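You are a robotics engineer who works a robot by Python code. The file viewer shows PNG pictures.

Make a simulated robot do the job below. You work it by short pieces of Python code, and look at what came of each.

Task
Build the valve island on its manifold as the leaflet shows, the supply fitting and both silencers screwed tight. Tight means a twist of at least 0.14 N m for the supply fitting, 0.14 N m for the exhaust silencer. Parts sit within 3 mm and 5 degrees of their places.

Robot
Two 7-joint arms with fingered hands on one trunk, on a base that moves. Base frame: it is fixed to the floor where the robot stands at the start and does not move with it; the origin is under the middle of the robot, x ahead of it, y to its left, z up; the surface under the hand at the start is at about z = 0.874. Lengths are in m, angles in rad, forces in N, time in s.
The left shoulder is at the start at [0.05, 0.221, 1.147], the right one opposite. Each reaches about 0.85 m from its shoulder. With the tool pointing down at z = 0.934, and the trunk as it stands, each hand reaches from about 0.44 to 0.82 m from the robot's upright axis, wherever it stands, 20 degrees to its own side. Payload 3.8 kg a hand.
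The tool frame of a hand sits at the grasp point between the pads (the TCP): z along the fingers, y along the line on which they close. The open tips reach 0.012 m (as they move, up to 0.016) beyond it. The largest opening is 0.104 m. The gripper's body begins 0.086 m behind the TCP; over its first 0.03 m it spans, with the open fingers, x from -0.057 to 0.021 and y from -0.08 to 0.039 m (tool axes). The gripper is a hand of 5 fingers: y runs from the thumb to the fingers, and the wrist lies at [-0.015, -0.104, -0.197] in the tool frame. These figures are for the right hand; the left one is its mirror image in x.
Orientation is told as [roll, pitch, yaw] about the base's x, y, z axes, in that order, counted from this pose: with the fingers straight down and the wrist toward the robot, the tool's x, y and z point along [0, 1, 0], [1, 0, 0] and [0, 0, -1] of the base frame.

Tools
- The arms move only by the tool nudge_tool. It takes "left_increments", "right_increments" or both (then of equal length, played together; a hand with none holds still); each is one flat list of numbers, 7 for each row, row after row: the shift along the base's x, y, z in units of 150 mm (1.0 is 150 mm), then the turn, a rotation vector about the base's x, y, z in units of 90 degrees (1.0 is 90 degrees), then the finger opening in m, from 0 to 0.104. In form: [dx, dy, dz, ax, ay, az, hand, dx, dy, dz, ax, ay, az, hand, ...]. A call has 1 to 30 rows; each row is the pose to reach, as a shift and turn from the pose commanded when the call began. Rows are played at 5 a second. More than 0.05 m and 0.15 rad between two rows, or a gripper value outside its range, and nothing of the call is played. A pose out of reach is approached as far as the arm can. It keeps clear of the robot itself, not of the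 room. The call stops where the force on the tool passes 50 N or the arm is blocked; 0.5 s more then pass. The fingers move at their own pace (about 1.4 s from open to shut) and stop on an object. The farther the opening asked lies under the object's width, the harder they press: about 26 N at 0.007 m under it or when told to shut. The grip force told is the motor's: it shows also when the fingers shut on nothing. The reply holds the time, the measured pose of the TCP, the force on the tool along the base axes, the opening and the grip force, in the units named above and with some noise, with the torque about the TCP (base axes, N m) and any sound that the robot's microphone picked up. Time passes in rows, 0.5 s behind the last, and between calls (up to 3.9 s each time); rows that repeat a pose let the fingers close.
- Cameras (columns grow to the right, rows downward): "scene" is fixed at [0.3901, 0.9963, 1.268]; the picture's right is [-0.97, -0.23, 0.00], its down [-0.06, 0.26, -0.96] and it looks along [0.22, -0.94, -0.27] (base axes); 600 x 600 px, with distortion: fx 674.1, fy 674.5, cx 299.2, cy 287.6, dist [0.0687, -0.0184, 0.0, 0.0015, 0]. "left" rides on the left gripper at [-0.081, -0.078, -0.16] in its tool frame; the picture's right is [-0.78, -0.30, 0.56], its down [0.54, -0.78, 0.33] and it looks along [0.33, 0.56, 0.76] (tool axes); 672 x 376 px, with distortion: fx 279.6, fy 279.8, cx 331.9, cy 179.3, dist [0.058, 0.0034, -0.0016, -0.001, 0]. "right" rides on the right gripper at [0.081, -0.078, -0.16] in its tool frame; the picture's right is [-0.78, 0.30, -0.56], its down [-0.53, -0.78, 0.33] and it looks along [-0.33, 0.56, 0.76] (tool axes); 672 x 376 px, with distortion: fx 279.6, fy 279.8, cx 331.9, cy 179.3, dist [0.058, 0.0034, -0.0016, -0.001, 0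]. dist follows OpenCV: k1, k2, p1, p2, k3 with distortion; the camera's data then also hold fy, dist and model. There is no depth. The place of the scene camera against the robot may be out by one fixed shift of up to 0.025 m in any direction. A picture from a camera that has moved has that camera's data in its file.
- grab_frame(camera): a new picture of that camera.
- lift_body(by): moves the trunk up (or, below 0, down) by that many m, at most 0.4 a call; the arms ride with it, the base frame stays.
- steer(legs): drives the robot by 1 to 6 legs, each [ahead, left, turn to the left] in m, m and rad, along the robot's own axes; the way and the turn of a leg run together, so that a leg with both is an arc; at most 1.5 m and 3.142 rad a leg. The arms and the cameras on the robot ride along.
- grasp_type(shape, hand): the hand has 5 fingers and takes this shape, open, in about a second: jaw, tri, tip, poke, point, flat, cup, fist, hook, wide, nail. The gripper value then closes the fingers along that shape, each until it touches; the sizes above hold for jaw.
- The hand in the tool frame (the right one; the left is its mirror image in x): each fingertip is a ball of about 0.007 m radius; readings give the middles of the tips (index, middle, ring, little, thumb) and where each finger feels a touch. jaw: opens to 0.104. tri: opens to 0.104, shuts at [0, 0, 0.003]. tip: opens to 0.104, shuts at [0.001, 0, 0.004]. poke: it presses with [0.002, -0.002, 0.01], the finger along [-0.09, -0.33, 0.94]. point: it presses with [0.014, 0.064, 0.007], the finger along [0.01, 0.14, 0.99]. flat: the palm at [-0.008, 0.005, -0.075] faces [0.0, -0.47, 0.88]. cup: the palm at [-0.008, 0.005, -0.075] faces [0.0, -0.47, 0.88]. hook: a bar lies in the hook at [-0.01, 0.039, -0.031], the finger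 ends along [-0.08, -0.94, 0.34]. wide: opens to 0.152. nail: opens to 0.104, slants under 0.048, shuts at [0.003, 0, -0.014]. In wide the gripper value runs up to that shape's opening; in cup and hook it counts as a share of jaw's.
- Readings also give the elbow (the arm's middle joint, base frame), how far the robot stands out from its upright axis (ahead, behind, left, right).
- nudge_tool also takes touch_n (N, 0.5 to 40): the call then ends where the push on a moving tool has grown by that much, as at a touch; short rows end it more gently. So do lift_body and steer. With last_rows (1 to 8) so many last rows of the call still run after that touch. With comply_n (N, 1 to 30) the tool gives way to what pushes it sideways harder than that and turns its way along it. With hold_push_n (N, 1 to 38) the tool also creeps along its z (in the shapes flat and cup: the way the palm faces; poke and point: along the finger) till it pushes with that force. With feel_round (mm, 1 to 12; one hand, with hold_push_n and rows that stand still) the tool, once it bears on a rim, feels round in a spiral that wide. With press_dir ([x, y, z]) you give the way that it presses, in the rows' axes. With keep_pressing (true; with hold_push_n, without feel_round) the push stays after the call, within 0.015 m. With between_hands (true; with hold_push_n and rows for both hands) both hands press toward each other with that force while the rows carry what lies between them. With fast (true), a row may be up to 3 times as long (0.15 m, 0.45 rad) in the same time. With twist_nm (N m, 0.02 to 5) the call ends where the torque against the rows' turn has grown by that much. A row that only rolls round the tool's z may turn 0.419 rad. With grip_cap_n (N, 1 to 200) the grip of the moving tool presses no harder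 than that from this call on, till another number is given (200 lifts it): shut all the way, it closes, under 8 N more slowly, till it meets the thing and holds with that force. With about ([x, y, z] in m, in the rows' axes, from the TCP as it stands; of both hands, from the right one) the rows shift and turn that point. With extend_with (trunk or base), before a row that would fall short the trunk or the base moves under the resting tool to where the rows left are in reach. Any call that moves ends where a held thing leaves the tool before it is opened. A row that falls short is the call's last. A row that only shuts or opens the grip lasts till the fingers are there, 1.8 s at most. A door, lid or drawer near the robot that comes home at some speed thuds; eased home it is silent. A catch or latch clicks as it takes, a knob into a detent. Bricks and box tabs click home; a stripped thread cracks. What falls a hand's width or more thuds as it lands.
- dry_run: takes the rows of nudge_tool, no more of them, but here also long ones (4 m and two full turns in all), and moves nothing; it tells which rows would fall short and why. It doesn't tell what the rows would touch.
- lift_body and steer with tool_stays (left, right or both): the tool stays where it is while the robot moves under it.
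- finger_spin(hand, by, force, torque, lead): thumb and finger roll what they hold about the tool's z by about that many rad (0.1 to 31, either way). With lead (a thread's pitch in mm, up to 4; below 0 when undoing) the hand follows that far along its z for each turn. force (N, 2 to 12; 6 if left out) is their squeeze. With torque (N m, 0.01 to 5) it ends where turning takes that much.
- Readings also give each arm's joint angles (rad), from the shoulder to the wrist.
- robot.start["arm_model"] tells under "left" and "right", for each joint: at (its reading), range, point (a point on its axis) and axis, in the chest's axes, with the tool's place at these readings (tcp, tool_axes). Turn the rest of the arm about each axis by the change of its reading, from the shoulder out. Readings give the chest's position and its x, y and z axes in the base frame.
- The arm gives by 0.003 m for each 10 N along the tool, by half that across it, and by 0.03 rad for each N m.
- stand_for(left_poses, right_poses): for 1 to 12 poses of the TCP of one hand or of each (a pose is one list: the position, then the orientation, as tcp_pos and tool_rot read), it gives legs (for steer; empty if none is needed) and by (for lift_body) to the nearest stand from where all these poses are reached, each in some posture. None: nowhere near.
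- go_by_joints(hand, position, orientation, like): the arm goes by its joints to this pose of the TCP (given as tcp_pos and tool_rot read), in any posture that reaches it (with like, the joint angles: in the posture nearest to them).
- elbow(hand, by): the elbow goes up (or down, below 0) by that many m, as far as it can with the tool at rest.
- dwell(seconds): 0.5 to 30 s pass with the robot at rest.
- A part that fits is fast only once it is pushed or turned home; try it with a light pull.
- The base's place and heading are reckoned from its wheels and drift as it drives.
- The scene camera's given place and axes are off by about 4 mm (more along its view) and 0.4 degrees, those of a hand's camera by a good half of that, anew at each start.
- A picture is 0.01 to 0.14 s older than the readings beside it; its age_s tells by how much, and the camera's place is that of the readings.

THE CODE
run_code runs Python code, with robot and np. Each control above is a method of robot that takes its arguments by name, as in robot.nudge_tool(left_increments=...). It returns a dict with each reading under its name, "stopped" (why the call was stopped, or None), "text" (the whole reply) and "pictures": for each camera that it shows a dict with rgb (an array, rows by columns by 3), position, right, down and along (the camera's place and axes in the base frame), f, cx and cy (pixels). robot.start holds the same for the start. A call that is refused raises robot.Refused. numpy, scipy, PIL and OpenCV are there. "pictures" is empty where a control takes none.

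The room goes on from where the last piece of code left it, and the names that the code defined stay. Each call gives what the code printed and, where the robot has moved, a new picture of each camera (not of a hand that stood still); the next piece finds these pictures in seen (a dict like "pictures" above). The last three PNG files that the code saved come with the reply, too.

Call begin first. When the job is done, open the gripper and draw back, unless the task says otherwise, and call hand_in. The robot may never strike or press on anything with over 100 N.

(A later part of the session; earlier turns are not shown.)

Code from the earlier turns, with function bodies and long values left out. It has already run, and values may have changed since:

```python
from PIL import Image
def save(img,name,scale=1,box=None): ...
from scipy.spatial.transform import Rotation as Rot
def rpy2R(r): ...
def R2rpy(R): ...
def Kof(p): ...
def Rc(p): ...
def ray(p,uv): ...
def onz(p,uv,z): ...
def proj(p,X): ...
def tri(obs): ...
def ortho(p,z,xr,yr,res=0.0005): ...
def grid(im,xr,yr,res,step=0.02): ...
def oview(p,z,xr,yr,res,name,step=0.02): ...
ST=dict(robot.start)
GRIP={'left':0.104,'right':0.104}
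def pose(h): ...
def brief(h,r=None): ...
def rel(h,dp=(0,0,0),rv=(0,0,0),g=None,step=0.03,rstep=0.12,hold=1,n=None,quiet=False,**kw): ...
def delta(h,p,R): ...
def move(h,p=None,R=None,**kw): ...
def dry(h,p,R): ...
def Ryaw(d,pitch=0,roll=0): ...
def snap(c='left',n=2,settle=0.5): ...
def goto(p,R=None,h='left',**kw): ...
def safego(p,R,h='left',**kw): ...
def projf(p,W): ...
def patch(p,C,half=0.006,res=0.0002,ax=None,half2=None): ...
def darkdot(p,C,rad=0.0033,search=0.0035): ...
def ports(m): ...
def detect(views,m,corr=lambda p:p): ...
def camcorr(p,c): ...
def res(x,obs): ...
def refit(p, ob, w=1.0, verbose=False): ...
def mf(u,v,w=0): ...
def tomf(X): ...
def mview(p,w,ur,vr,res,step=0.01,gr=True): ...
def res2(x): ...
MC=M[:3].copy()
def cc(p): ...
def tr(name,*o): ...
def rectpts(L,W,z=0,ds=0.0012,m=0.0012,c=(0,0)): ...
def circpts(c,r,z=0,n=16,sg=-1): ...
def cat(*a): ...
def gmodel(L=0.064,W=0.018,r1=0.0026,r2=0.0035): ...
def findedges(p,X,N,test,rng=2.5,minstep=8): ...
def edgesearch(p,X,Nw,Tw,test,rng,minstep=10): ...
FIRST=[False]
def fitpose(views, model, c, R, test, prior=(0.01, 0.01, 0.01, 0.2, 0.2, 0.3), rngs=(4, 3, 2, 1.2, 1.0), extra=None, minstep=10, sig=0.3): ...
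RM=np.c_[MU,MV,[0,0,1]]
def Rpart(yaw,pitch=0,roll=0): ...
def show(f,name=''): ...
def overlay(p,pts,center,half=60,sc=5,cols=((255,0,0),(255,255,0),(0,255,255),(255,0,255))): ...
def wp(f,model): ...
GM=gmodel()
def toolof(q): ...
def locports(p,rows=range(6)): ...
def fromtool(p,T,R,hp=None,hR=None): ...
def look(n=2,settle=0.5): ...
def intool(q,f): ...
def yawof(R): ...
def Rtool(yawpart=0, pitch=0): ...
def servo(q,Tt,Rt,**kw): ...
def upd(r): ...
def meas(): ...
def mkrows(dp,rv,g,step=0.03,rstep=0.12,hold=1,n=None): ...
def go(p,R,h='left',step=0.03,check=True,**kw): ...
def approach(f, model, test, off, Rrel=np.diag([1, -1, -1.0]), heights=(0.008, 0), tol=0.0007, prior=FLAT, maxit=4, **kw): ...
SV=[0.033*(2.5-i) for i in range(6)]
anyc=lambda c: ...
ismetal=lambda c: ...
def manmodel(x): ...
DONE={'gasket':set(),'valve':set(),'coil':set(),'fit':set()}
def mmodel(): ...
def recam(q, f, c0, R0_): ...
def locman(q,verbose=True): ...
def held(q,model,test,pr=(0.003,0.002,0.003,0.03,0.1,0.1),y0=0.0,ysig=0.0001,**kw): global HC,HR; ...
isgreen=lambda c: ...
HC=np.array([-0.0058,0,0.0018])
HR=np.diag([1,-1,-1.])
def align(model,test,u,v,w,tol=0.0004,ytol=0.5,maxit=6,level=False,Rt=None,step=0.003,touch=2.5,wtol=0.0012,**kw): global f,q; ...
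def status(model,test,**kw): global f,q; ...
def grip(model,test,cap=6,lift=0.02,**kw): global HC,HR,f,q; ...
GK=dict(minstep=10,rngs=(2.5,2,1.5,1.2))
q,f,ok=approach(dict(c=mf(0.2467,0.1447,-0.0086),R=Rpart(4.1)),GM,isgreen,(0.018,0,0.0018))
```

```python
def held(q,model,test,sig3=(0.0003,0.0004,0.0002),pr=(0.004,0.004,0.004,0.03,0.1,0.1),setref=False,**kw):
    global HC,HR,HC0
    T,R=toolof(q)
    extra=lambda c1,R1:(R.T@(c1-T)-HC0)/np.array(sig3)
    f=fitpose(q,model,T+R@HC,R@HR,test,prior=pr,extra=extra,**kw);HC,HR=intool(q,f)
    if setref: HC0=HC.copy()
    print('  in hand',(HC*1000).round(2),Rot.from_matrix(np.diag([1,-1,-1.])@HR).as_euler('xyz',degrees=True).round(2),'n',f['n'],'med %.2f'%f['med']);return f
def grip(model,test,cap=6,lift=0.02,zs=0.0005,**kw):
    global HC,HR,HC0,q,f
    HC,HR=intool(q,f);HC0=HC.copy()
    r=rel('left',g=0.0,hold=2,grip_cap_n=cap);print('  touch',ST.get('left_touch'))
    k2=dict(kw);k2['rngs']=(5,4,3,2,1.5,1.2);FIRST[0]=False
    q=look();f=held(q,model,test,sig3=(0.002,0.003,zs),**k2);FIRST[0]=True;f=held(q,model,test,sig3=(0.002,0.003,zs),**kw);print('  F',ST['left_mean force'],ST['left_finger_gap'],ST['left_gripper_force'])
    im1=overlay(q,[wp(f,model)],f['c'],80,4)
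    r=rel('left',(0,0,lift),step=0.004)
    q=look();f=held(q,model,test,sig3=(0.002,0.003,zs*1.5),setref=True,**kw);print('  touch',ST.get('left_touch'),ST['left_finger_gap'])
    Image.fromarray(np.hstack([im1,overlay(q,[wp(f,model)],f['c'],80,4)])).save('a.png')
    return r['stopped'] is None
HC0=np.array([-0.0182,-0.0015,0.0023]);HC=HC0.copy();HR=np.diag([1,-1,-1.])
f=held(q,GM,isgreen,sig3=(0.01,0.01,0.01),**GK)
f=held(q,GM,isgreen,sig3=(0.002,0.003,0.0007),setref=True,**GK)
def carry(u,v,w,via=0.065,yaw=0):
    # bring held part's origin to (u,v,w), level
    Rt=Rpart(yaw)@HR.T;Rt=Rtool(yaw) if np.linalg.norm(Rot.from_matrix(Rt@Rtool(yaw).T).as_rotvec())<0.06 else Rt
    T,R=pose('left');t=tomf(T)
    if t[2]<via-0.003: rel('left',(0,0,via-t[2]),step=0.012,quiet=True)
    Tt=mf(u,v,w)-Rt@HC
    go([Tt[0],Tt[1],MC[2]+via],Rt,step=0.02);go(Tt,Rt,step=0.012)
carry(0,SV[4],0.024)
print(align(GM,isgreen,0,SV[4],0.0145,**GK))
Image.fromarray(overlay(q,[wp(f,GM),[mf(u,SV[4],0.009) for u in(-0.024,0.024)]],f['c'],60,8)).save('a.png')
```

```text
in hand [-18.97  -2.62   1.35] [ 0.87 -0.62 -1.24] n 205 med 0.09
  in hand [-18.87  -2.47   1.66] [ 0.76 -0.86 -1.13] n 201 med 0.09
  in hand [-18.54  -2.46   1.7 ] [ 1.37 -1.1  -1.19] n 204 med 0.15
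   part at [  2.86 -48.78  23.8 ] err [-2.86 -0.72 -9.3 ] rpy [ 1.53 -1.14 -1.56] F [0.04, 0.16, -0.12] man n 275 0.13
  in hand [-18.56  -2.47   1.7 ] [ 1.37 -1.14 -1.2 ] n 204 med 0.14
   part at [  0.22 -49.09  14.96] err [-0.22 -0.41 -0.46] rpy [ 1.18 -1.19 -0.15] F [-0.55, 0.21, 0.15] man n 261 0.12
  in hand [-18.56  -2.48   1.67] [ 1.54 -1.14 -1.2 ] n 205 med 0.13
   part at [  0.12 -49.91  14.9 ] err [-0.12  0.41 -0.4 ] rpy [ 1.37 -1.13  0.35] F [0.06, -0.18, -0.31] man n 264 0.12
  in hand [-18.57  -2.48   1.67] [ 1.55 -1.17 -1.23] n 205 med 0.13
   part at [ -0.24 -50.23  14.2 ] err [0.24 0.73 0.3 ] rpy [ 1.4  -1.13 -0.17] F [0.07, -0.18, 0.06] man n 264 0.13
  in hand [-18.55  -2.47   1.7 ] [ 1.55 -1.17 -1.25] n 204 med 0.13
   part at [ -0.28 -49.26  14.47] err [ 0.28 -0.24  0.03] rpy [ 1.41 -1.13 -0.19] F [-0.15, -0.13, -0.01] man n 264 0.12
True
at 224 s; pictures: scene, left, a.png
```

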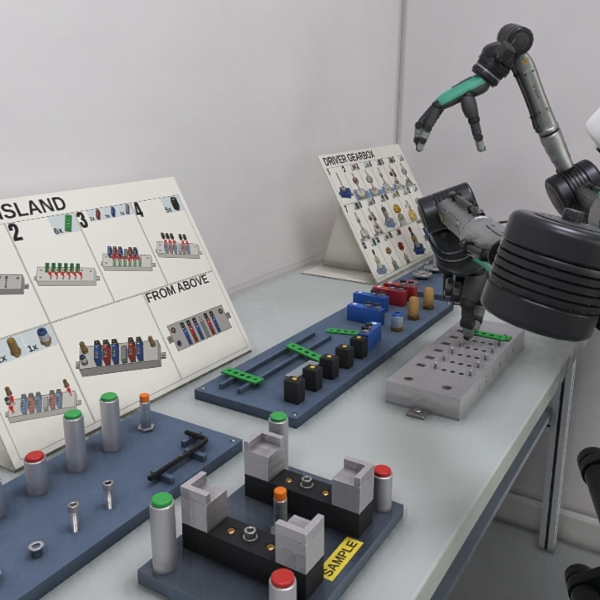

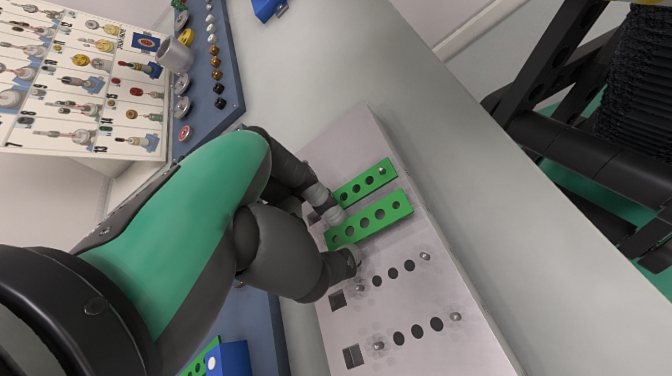

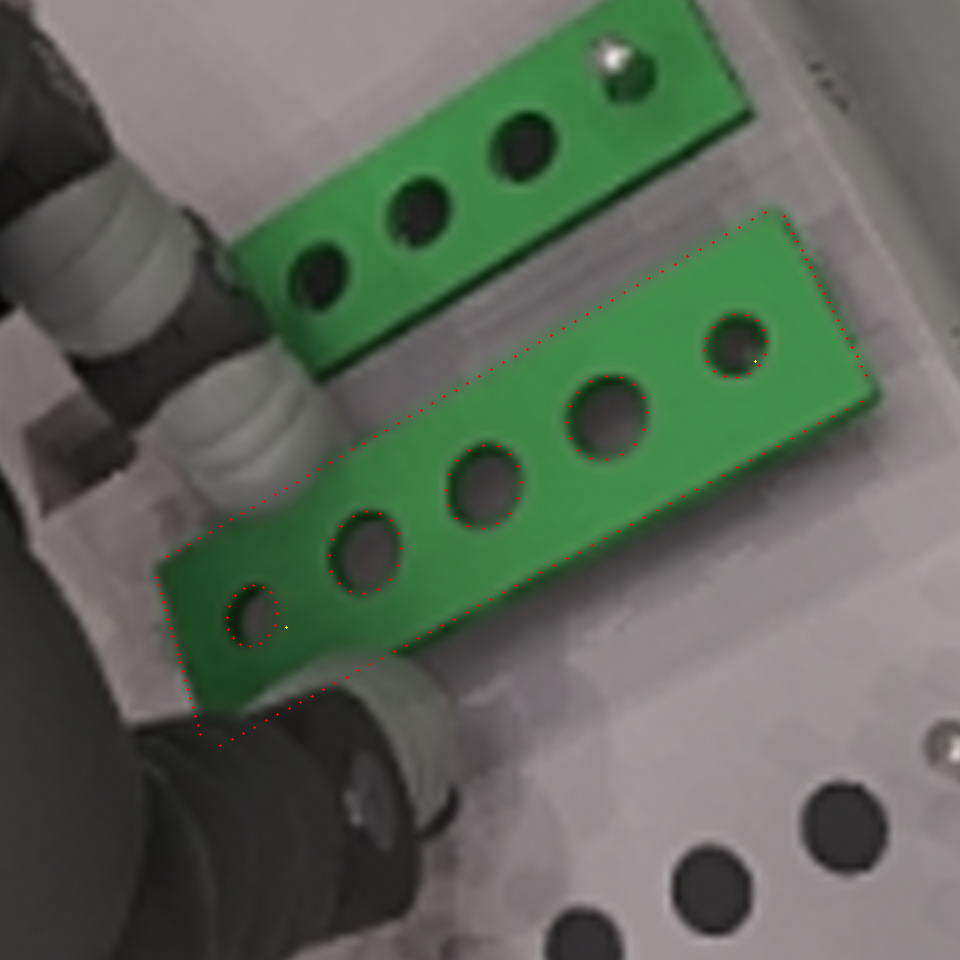

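```python
r=rel('left',(0,0,-0.007),n=7,touch_n=2)
status(GM,isgreen,**GK)
Image.fromarray(overlay(q,[[mf(u,SV[4],0.009) for u in(-0.024,0.024)]],f['c'],60,8)).save('a.png')
```

```text
left t 225.8 pos [ 0.3601 -0.015   0.9042] rot [   0.     -0.06 -107.66] F [-0.9, -0.4, 0.8] T [-0.03, 0.02, -0.01] gap 0.0157 gf 5.4 stop stopped in row 8 (left hand): the force on the tool changed by as much as was asked; the commanded pose now lies on the row's line, as far along as the tool got
  in hand [-18.51  -2.57   1.71] [ 1.16 -1.2  -1.39] n 206 med 0.16
   part at [ -0.37 -49.5    9.12] rpy [ 0.97 -1.2  -0.32] tcp [ 18.18 -51.71  10.84] F [-0.49, 0.32, 1.41] [[-0.001, 0.008, 0.0053], None, None, None, [0.0, -0.0109, 0.0029]]
at 226 s; pictures: scene, left, a.png
```

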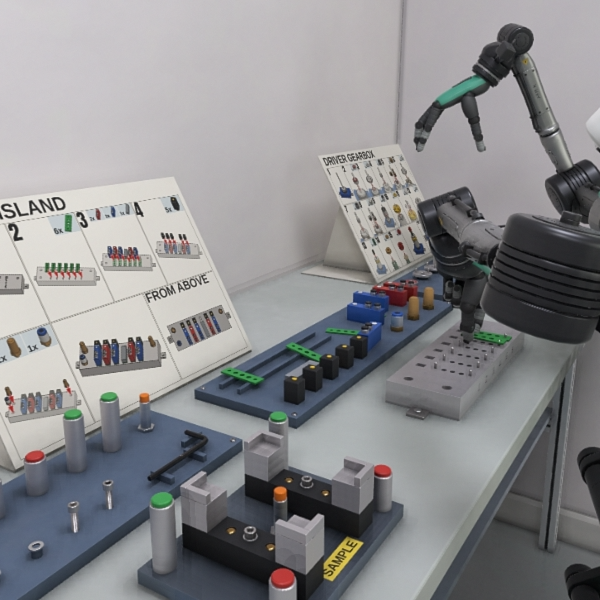

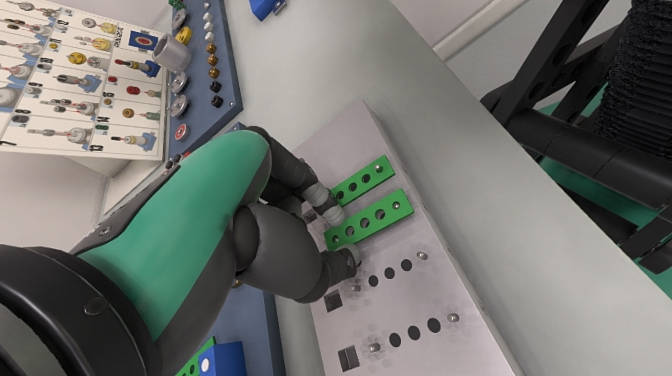

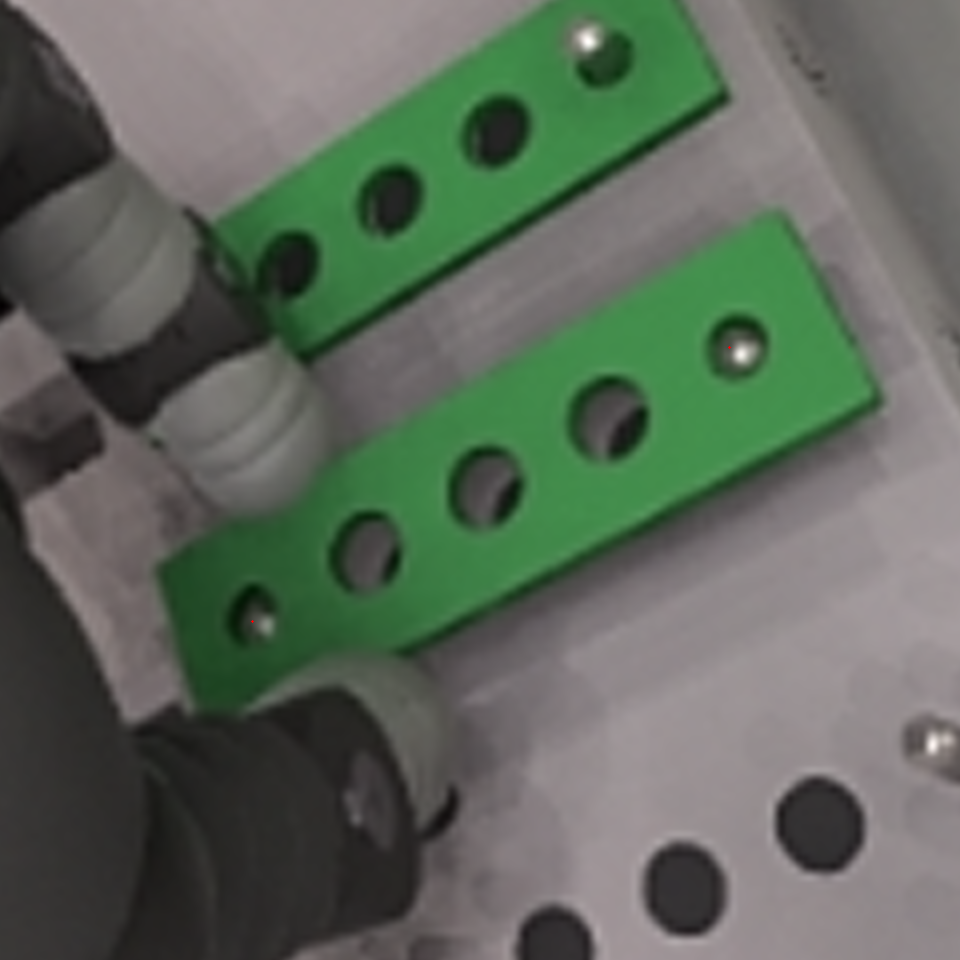

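```python
def release_check(i,g=0.026):
    global q,f
    r=rel('left',g=g,hold=3,quiet=True)
    r=rel('left',(0,0,0.025),step=0.005,quiet=True)
    q=locman(look(),False);f=fitpose(q,GM,mf(0,SV[i],0.0025),Rpart(0),isgreen,prior=(0.0006,0.0006,0.003,0.03,0.1,0.02),**GK);show(f,'placed')
    Image.fromarray(overlay(q,[wp(f,GM)],f['c'],70,6)).save('b.png')
    c=tomf(f['c']);ok=abs(c[0])<0.0012 and abs(c[1]-SV[i])<0.0012 and c[2]<0.004 and f['n']>150
    if ok: DONE['gasket'].add(i)
    return ok
ok=release_check(4)
if ok:
    rel('left',(0,0,0.03),g=0.03,quiet=True)
    go(mf(0.12,0.05,0.08),Rtool(0));go(mf(0.225,0.107,0.06),Rtool(0,-12.5));go(mf(0.229,0.107,0.025),Rtool(0,-12.5))
    q,f,ok=approach(dict(c=mf(0.2142,0.1068,-0.0093),R=Rpart(0,-12.5)),GM,isgreen,(0.0225,0,0.0018),prior=(0.003,0.003,0.0012,0.02,0.02,0.1))
    if ok: grip(GM,isgreen,**GK)
```

```text
placed mf(mm) [  0.85 -49.54   1.8 ] rpy [ 0.08  0.01 -0.12] n 192 med 0.19 bias -0.17 sd [0.17 0.23 0.61] [0.62 0.51 0.2 ]
 mf(mm) [214.53 105.39 -10.57] rpy [ -0.45 -13.01   0.43] n 218 med 0.08 bias 0.02 sd [0.12 0.2  0.47] [0.5  0.46 0.2 ]
  servo d(mm) [  5.96  -1.94 -19.9 ] rot [-0.25 -0.47  0.28]
  servo d(mm) [ 1.88  0.21 -7.52] rot [ 0.09 -0.06 -0.29]
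  servo d(mm) [-1.29 -0.71  1.21] rot [0.02 0.06 0.41]
  servo d(mm) [ 0.61  0.66 -0.85] rot [-0.03  0.53 -0.36]
  servo d(mm) [ 0.75 -0.22 -0.83] rot [-0.23 -0.53  0.28]
  part in tool [-21.8    0.41   1.6 ] n 208 None
left t 248.1 pos [0.617  0.0669 0.8895] rot [  12.72   -0.57 -108.17] F [0.1, 0.4, 0.1] T [-0.02, -0.04, -0.05] gap 0.0122 gf 5.8 stop None
  touch [[-0.0011, 0.0064, 0.0042], None, None, None, [0.0009, -0.0107, 0.0035]]
  in hand [-22.19  -1.47   1.65] [ 0.63  1.04 -0.76] n 207 med 0.07
  in hand [-22.22  -1.51   1.54] [ 0.72  1.22 -0.86] n 206 med 0.07
  F [-0.14, -0.48, 0.1] 0.012 6.3
left t 250.1 pos [0.6187 0.0648 0.9102] rot [  12.72   -0.57 -108.17] F [-1.2, 0.2, 0.2] T [0.01, 0.01, -0.02] gap 0.012 gf 5.8 stop None
  in hand [-22.34  -1.69   1.19] [ 0.39  1.02 -0.68] n 203 med 0.09
  touch [[-0.0017, 0.0066, 0.0045], None, None, None, [-0.0002, -0.0108, 0.0028]] 0.012
at 251 s; pictures: scene, left, b.png, a.png
```

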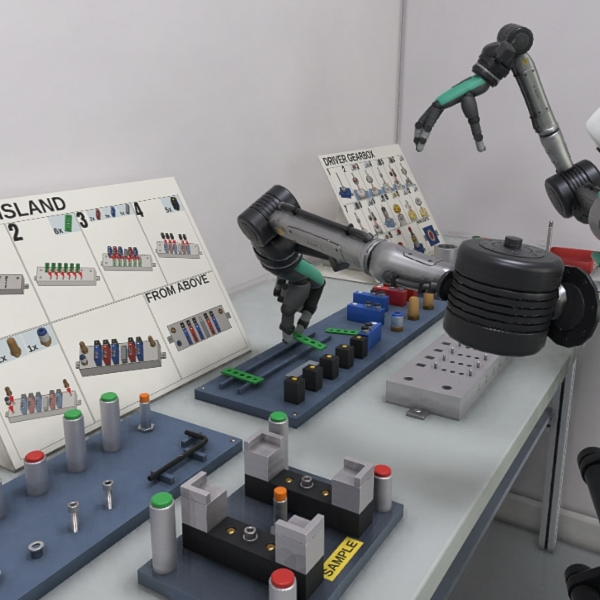

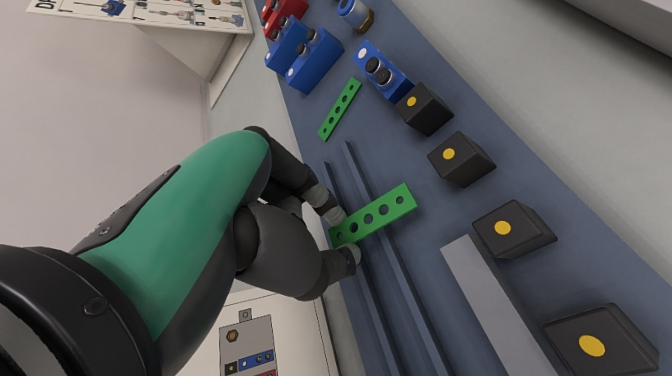

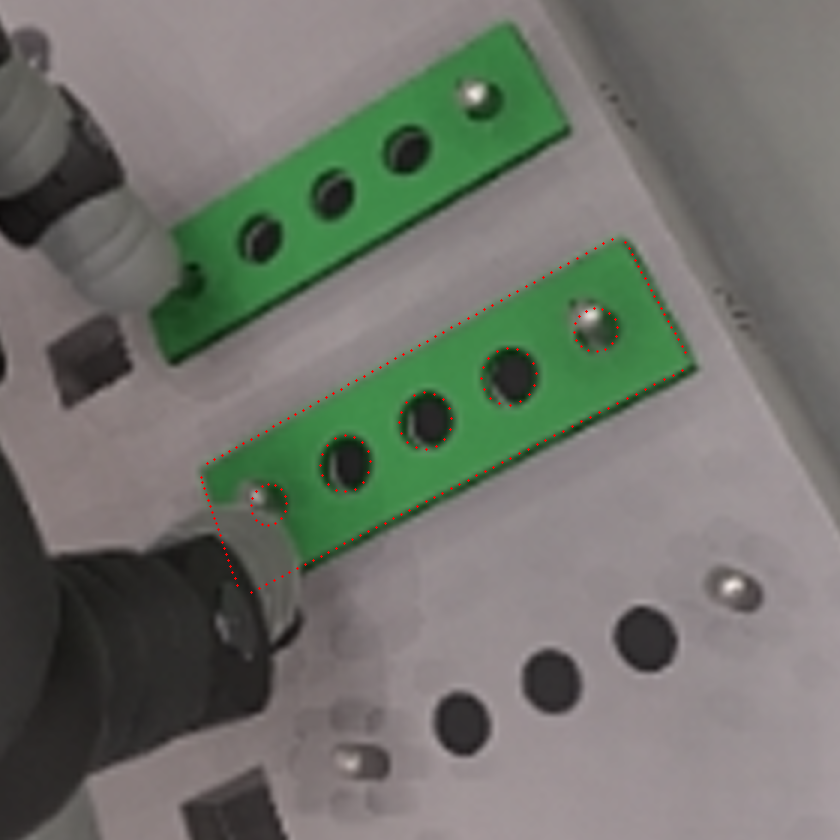

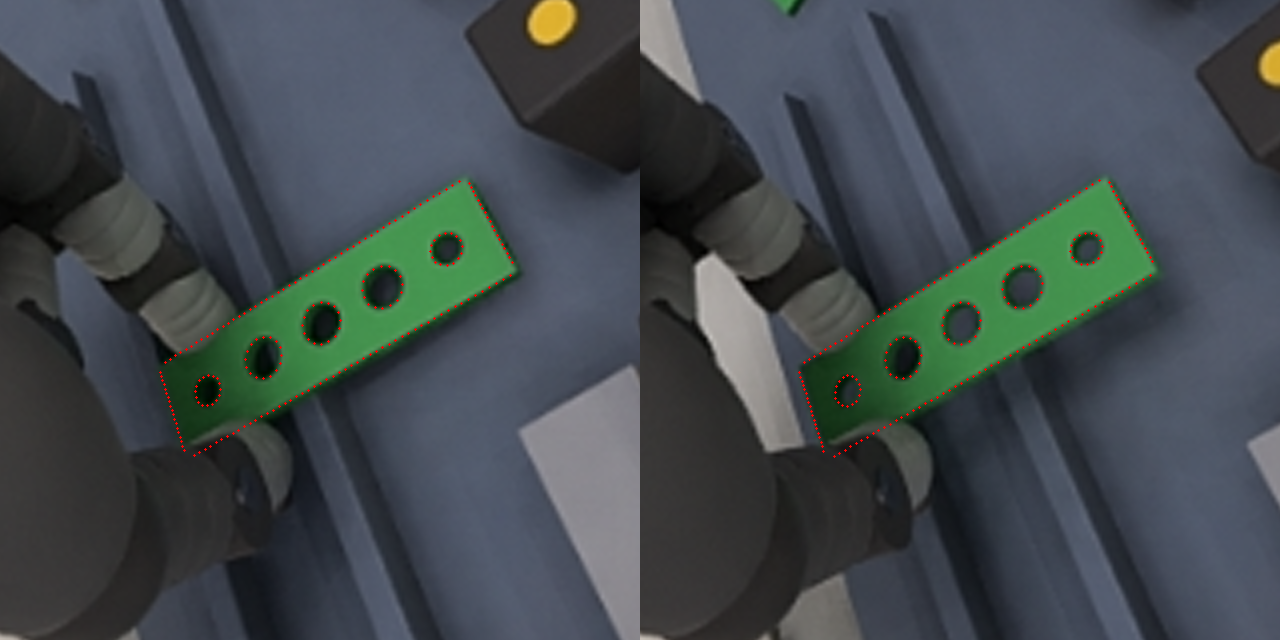

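```python
print(ST['left_elbow'])
def place_gasket(i,hov=0.0145,down=0.007):
    carry(0,SV[i],0.024)
    ok=align(GM,isgreen,0,SV[i],hov,**GK);print(ok)
    if not ok: return False
    r=rel('left',(0,0,-down),n=int(down*1000),touch_n=2,quiet=True)
    status(GM,isgreen,**GK)
    Image.fromarray(overlay(q,[[mf(u,SV[i],0.009) for u in(-0.024,0.024)]],f['c'],60,6)).save('a.png')
    c=tomf(f['c']);return abs(c[0])<0.0009 and abs(c[1]-SV[i])<0.0009 and abs(yawof(f['R']))<1.2 and c[2]<0.0107
ok=place_gasket(3);print(ok)
if ok: print(release_check(3))
```

```text
[0.348, 0.3545, 1.0693]
  in hand [-22.69  -1.8    1.2 ] [ 3.38  0.9  -1.52] n 208 med 0.16
   part at [ -0.6  -14.13  24.69] err [  0.6   -2.37 -10.19] rpy [ 3.17  0.9  -1.63] F [0.25, -0.02, -0.23] man n 320 0.14
  in hand [-22.83  -0.15   1.13] [3.53 1.05 1.16] n 208 med 0.12
   part at [  0.29 -17.17  14.43] err [-0.29  0.67  0.07] rpy [3.27 1.   2.51] F [0.31, -0.5, 0.02] man n 296 0.13
  in hand [-22.84  -0.     1.18] [3.68 0.92 1.36] n 207 med 0.13
   part at [ -0.72 -17.45  14.63] err [ 0.72  0.95 -0.13] rpy [3.44 0.9  0.43] F [0.23, 0.22, 0.06] man n 299 0.13
  in hand [-22.71  -1.14   1.17] [ 4.47  0.93 -1.72] n 211 med 0.12
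   part at [  0.33 -14.69  14.3 ] err [-0.33 -1.81  0.2 ] rpy [ 4.24  0.92 -3.12] F [-0.17, -0.01, -0.33] man n 291 0.11
  in hand [-23.12  -0.62   1.21] [3.65 1.2  0.08] n 209 med 0.13
   part at [ -0.45 -18.41  14.86] err [ 0.45  1.91 -0.36] rpy [3.39 1.33 1.7 ] F [0.11, -0.61, -0.08] man n 301 0.12
  in hand [-23.14  -0.61   1.17] [3.36 1.2  0.1 ] n 207 med 0.14
   part at [ -0.55 -16.52  14.  ] err [0.55 0.02 0.5 ] rpy [3.09 1.34 0.22] F [-0.34, 0.08, -0.23] man n 295 0.13
  in hand [-23.15  -0.62   1.18] [3.56 1.11 0.12] n 209 med 0.12
   part at [  0.35 -16.13  14.62] err [-0.35 -0.37 -0.12] rpy [ 3.32  1.24 -0.26] F [0.06, 0.26, -0.22] man n 295 0.12
False
False
at 268 s; pictures: scene, left
```

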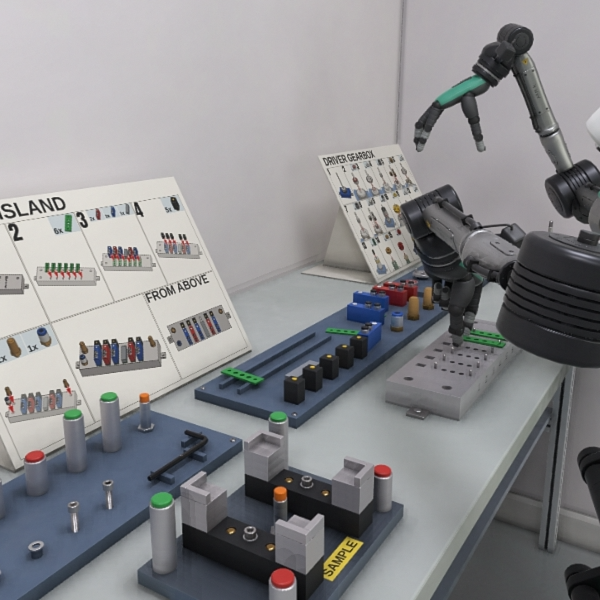

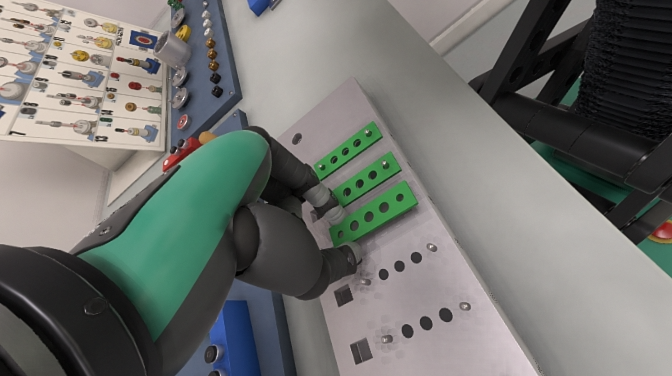

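```python
status(GM,isgreen,**GK)
r=rel('left',(0,0,-0.003),n=2,touch_n=2,quiet=True);status(GM,isgreen,**GK)
c=tomf(f['c'])
if abs(c[0])<0.0009 and abs(c[1]-SV[3])<0.0009 and abs(yawof(f['R']))<1.2:
    r=rel('left',(0,0,-0.004),n=4,touch_n=2,quiet=True);status(GM,isgreen,**GK)
Image.fromarray(overlay(q,[[mf(u,SV[3],0.009) for u in(-0.024,0.024)]],f['c'],60,8)).save('a.png')
```

```text
in hand [-23.15  -0.61   1.18] [3.52 1.15 0.1 ] n 207 med 0.11
   part at [  0.35 -16.15  14.66] rpy [ 3.27  1.27 -0.27] tcp [ 23.5  -16.9   15.79] F [-0.22, 0.07, -0.36] [[-0.0006, 0.0078, 0.0056], None, None, None, [-0.001, -0.0096, 0.0025]]
  in hand [-23.13  -0.62   1.21] [3.4  1.18 0.12] n 207 med 0.13
   part at [  0.72 -16.09  12.03] rpy [ 3.14  1.31 -0.26] tcp [ 23.85 -16.86  13.19] F [-0.13, 0.38, 0.18] [[-0.0014, 0.0071, 0.0052], None, None, None, [-0.0015, -0.0099, 0.003]]
left t 271.1 pos [0.3765 0.017  0.9052] rot [  -0.11   -0.23 -109.03] F [-0.5, -0.9, 1.7] T [0.0, 0.03, -0.02] gap 0.0089 gf 6.0 stop stopped in row 4 (left hand): the force on the tool changed by as much as was asked; the commanded pose now lies on the row's line, as far along as the tool got
  in hand [-22.97  -1.06   1.13] [2.37 1.19 0.14] n 207 med 0.14
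   part at [  1.07 -16.11  10.86] rpy [ 2.12  1.29 -0.23] tcp [ 24.03 -17.32  11.96] F [-1.19, -0.1, 1.3] [[-0.0005, 0.0088, 0.0049], None, None, None, [-0.0015, -0.0115, 0.0043]]
at 272 s; pictures: scene, left, a.png
```

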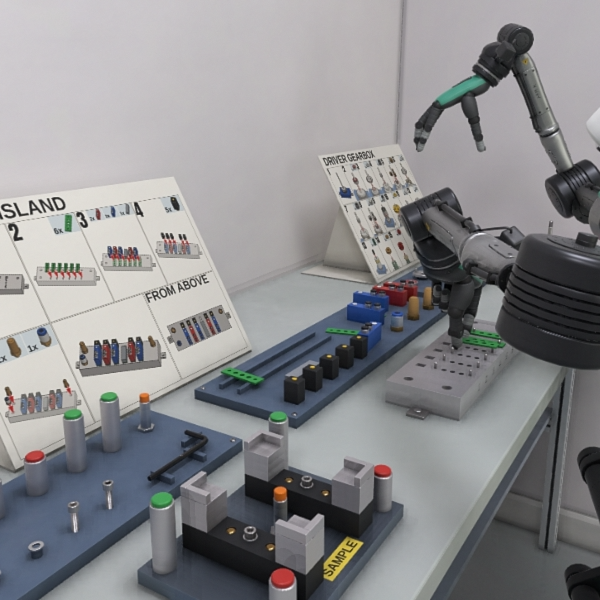

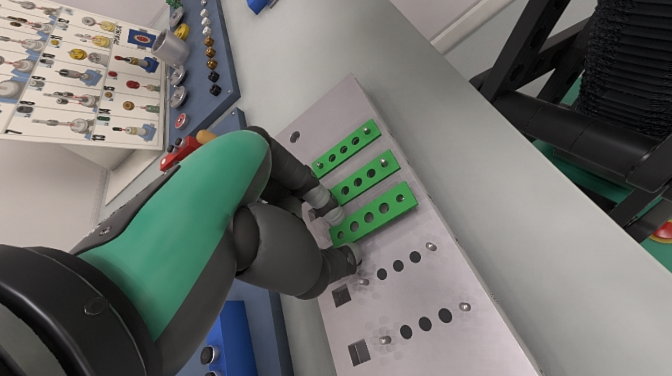

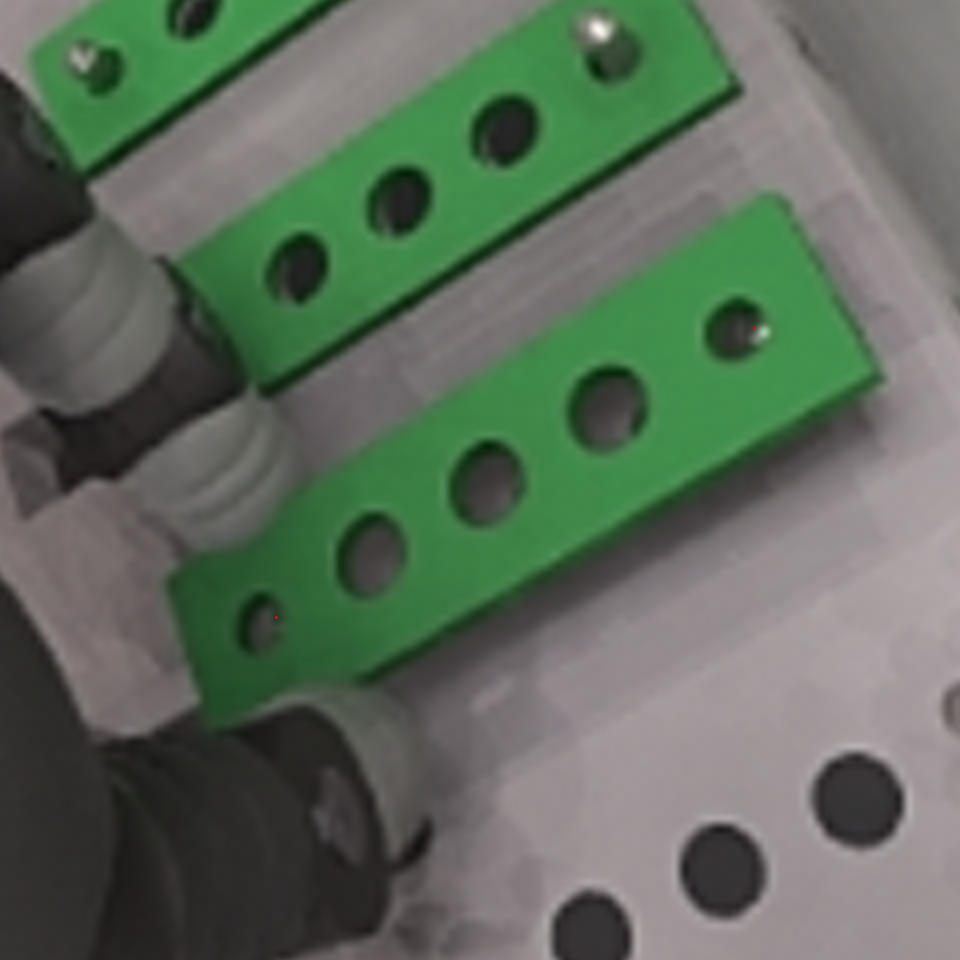

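```python
def path(pts,touch=None,g=None,**kw):
    # pts: list of (du,dv,dw[,dyaw deg]) from the present commanded pose
    if g is not None: GRIP['left']=g
    rows=[]
    for p_ in pts:
        rows+=list(RM@np.array(p_[:3])/0.15)+[0,0,(p_[3] if len(p_)>3 else 0)/90]+[GRIP['left']]
    if touch: kw['touch_n']=touch
    r=upd(robot.nudge_tool(left_increments=[float(x) for x in rows],**kw))
    if r['stopped']: print('  ',r['stopped'][:90])
    return r
path([(0,0,0.0015),(-0.0013,-0.0003,0.002),(-0.0013,-0.0003,0.002)]);status(GM,isgreen,**GK)
path([(0,0,-0.0012),(0,0,-0.0024),(0,0,-0.0035),(0,0,-0.0035)],touch=2.5);status(GM,isgreen,**GK)
Image.fromarray(overlay(q,[[mf(u,SV[3],0.009) for u in(-0.024,0.024)]],f['c'],60,8)).save('a.png')
```

```text
in hand [-22.81  -1.7    1.24] [ 3.39  0.78 -0.46] n 210 med 0.15
   part at [  0.33 -15.05  12.55] rpy [ 3.14  0.89 -0.84] tcp [ 23.14 -16.89  13.75] F [-0.23, 0.17, 0.19] [[-0.0013, 0.0069, 0.0054], None, None, None, [-0.0003, -0.0115, 0.0048]]
   stopped in row 4 (left hand): the force on the tool changed by as much as was asked; the c
  in hand [-22.78  -1.7    1.2 ] [ 3.    0.99 -0.42] n 208 med 0.15
   part at [  0.3  -15.82  10.64] rpy [ 2.72  1.1  -0.81] tcp [ 23.07 -17.67  11.8 ] F [-0.42, 0.12, 1.18] [[-0.0007, 0.0077, 0.0053], None, None, None, [-0.0006, -0.0107, 0.0036]]
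at 275 s; pictures: scene, a.png
```

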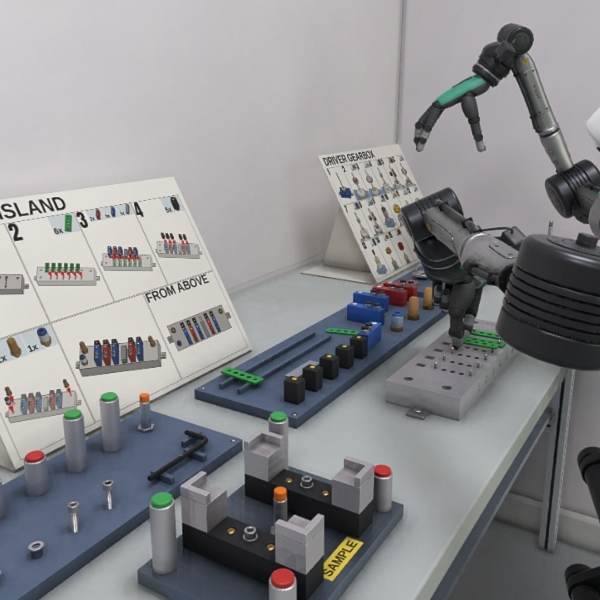

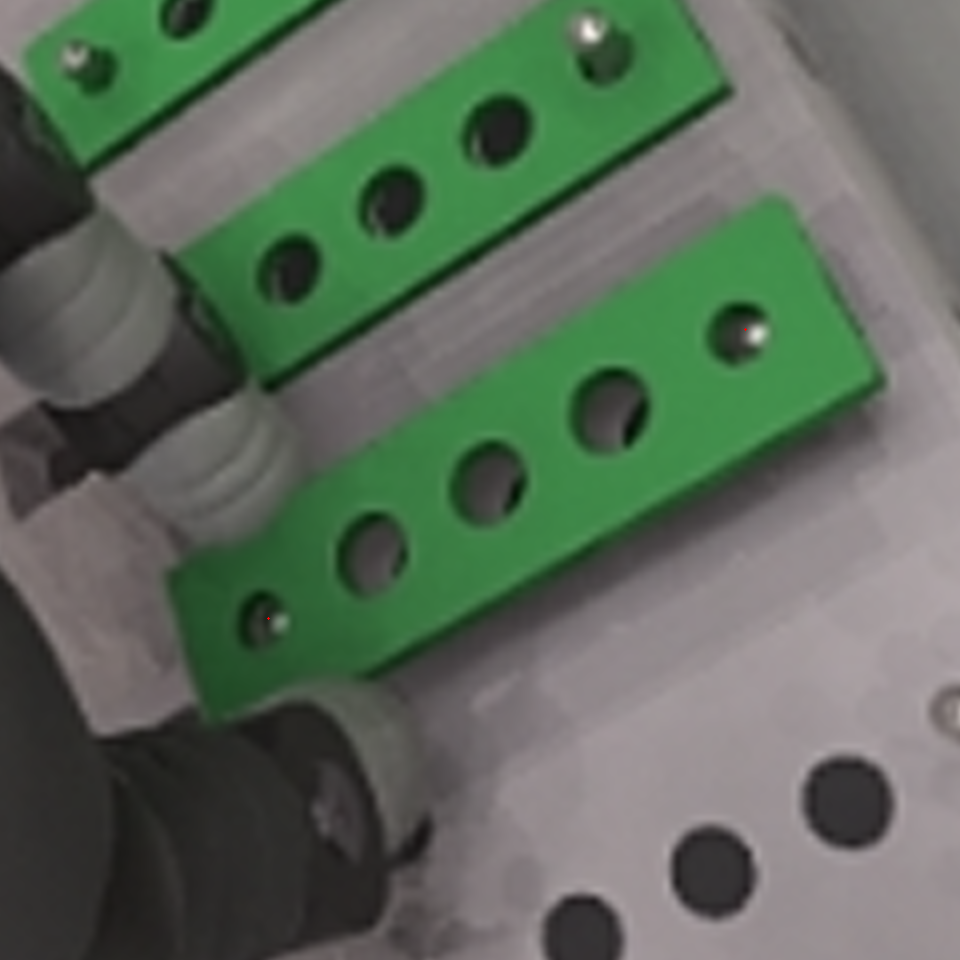

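```python
path([(0,-0.0005,-0.0012),(0,-0.0005,-0.0012)]);status(GM,isgreen,**GK)
print(release_check(3))
```

```text
in hand [-22.71  -2.     1.24] [ 2.64  1.   -0.26] n 205 med 0.15
   part at [  0.22 -15.92  10.45] rpy [ 2.29  1.03 -0.56] tcp [ 22.91 -18.04  11.69] F [0.93, 0.47, 3.03] [[-0.0012, 0.0085, 0.0061], None, None, None, [0.0, -0.0106, 0.0039]]
placed mf(mm) [ -0.52 -15.96   4.39] rpy [2.34 0.78 0.61] n 207 med 0.15 bias -0.10 sd [0.12 0.21 0.52] [0.5  0.48 0.21]
False
at 280 s; pictures: scene, left, b.png
```

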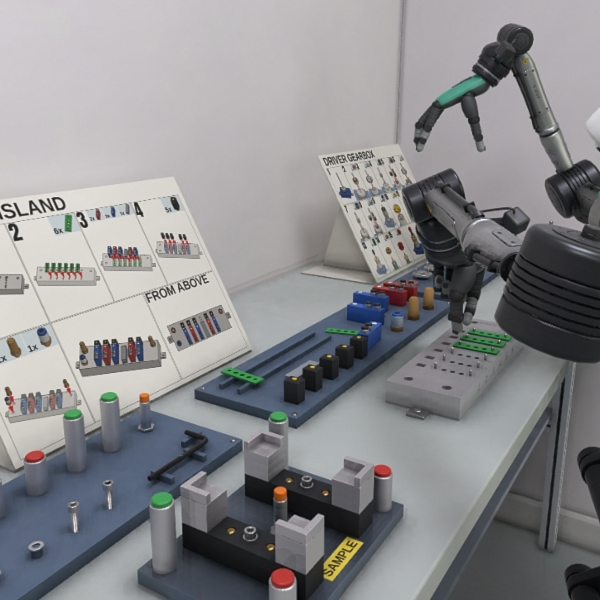

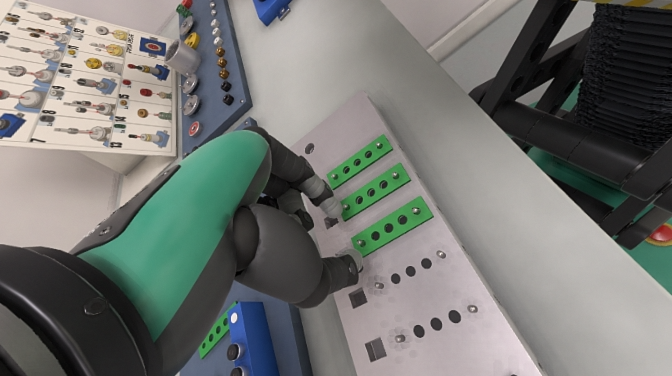

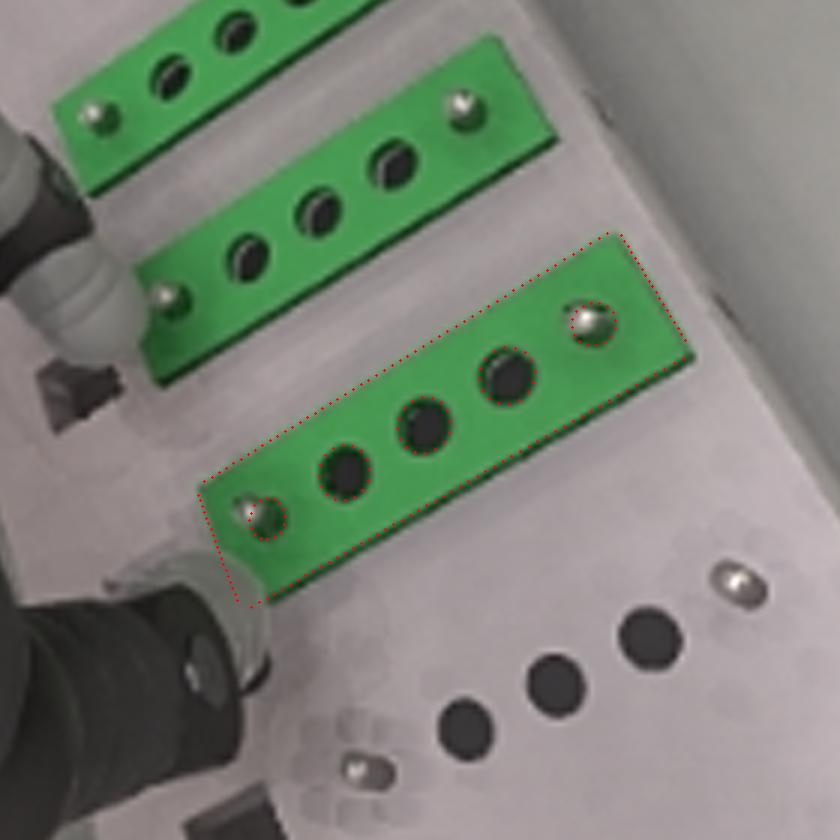

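```python
DONE['gasket'].add(3)
rel('left',(0,0,0.03),g=0.03,quiet=True)
go(mf(0.14,0.1,0.08),Rtool(0));go(mf(0.236,0.222,0.06),Rtool(-7));go(mf(0.236,0.222,0.025),Rtool(-7))
q=look();FIRST[0]=False
f=fitpose(q,GM,mf(0.2355,0.2235,-0.0085),Rpart(-7),isgreen,prior=(0.006,0.006,0.001,0.01,0.01,0.1),rngs=(8,6,4,3,2,1.2));FIRST[0]=True;show(f)
Image.fromarray(overlay(q,[wp(f,GM)],f['c'],90,5)).save('a.png');print(ST['left_elbow'])
```

```text
Traceback (most recent call last):
  File "code43", line 4, in <module>
    go(mf(0.14,0.1,0.08),Rtool(0));go(mf(0.236,0.222,0.06),Rtool(-7));go(mf(0.236,0.222,0.025),Rtool(-7))
                                   ~~^^^^^^^^^^^^^^^^^^^^^^^^^^^^^^^^
  File "code27", line 19, in go
    if not t.startswith('every row'): raise Exception(t.split(h+' fingertips')[0])
                                      ^^^^^^^^^^^^^^^^^^^^^^^^^^^^^^^^^^^^^^^^^^^^
Exception: left hand would fall short: row 4 (row 4: the arm is stretched; short by 0.015 m and 0.017 rad; no clear posture reaches the last pose from here; it does with the base 0.1 m ahead and 0.0 to the left; it does with the tool turned by [0.175, -0.489, 0.0] rad about the base axes; with extend_with the robot looks for a place from which the rows are in reach)
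at 284 s; pictures: scene, left
```

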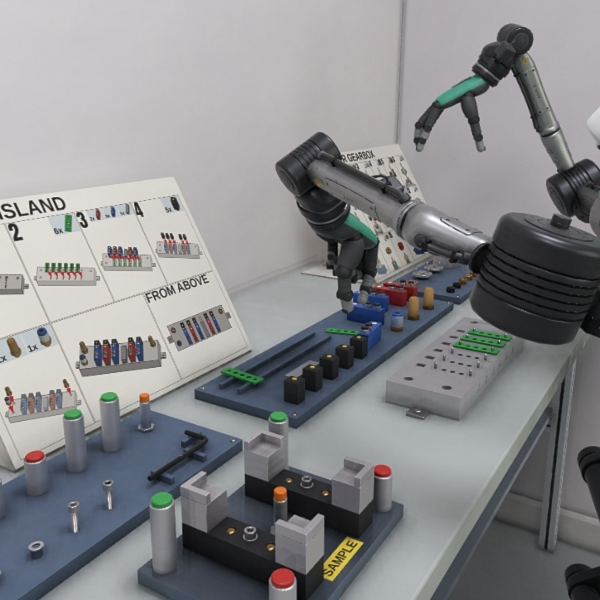

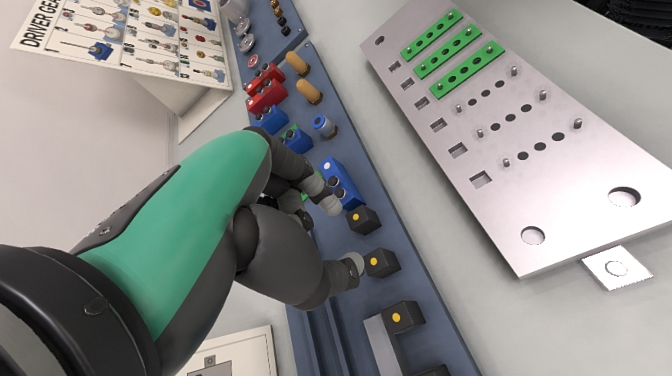

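```python
for pt in(0,-8,-12,-16):
    for w in(0.05,0.02,-0.008):
        print(pt,w,dry('left',mf(0.2375,0.222,w),Rtool(-7,pt))['text'][:110].split('\n')[0])
print(ST['chest position'],ST['trunk travel left (down, up)'])
```

```text
0 0.05 left hand would fall short: row 4 (row 4: the arm is stretched; short by 0.016 m and 0.017 rad; no clear postu
0 0.02 left hand would fall short: row 4 (row 4: the arm is stretched; short by 0.011 m and 0.0 rad; the last pose is
0 -0.008 left hand would fall short: row 4 (row 4: the arm is stretched; short by 0.009 m and 0.0 rad; the last pose is
-8 0.05 every row is in reach
-8 0.02 every row is in reach
-8 -0.008 every row is in reach
-12 0.05 every row is in reach
-12 0.02 every row is in reach
-12 -0.008 every row is in reach
-16 0.05 every row is in reach
-16 0.02 every row is in reach
-16 -0.008 every row is in reach
[0.0489, 0.0009, 1.0499] [-0.129, 0.327]
at 284 s; pictures: scene
```

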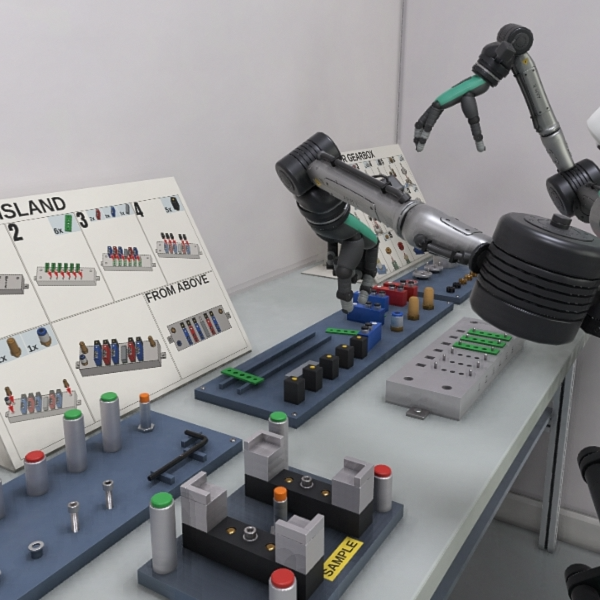

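```python
go(mf(0.236,0.222,0.06),Rtool(-7,-10));go(mf(0.236,0.222,0.025),Rtool(-7,-10))
q=look();FIRST[0]=False
f=fitpose(q,GM,mf(0.2355,0.2235,-0.0085),Rpart(-7),isgreen,prior=(0.006,0.006,0.001,0.01,0.01,0.1),rngs=(8,6,4,3,2,1.2));FIRST[0]=True;show(f)
Image.fromarray(overlay(q,[wp(f,GM)],f['c'],90,5)).save('a.png');print(ST['left_elbow'])
```

```text
mf(mm) [242.49 228.76  -8.06] rpy [-0.13 -0.24 -6.25] n 160 med 0.12 bias 0.06 sd [0.33 0.23 0.56] [0.43 0.36 0.17]
[0.3581, 0.3276, 1.0668]
at 288 s; pictures: scene, left, a.png
```

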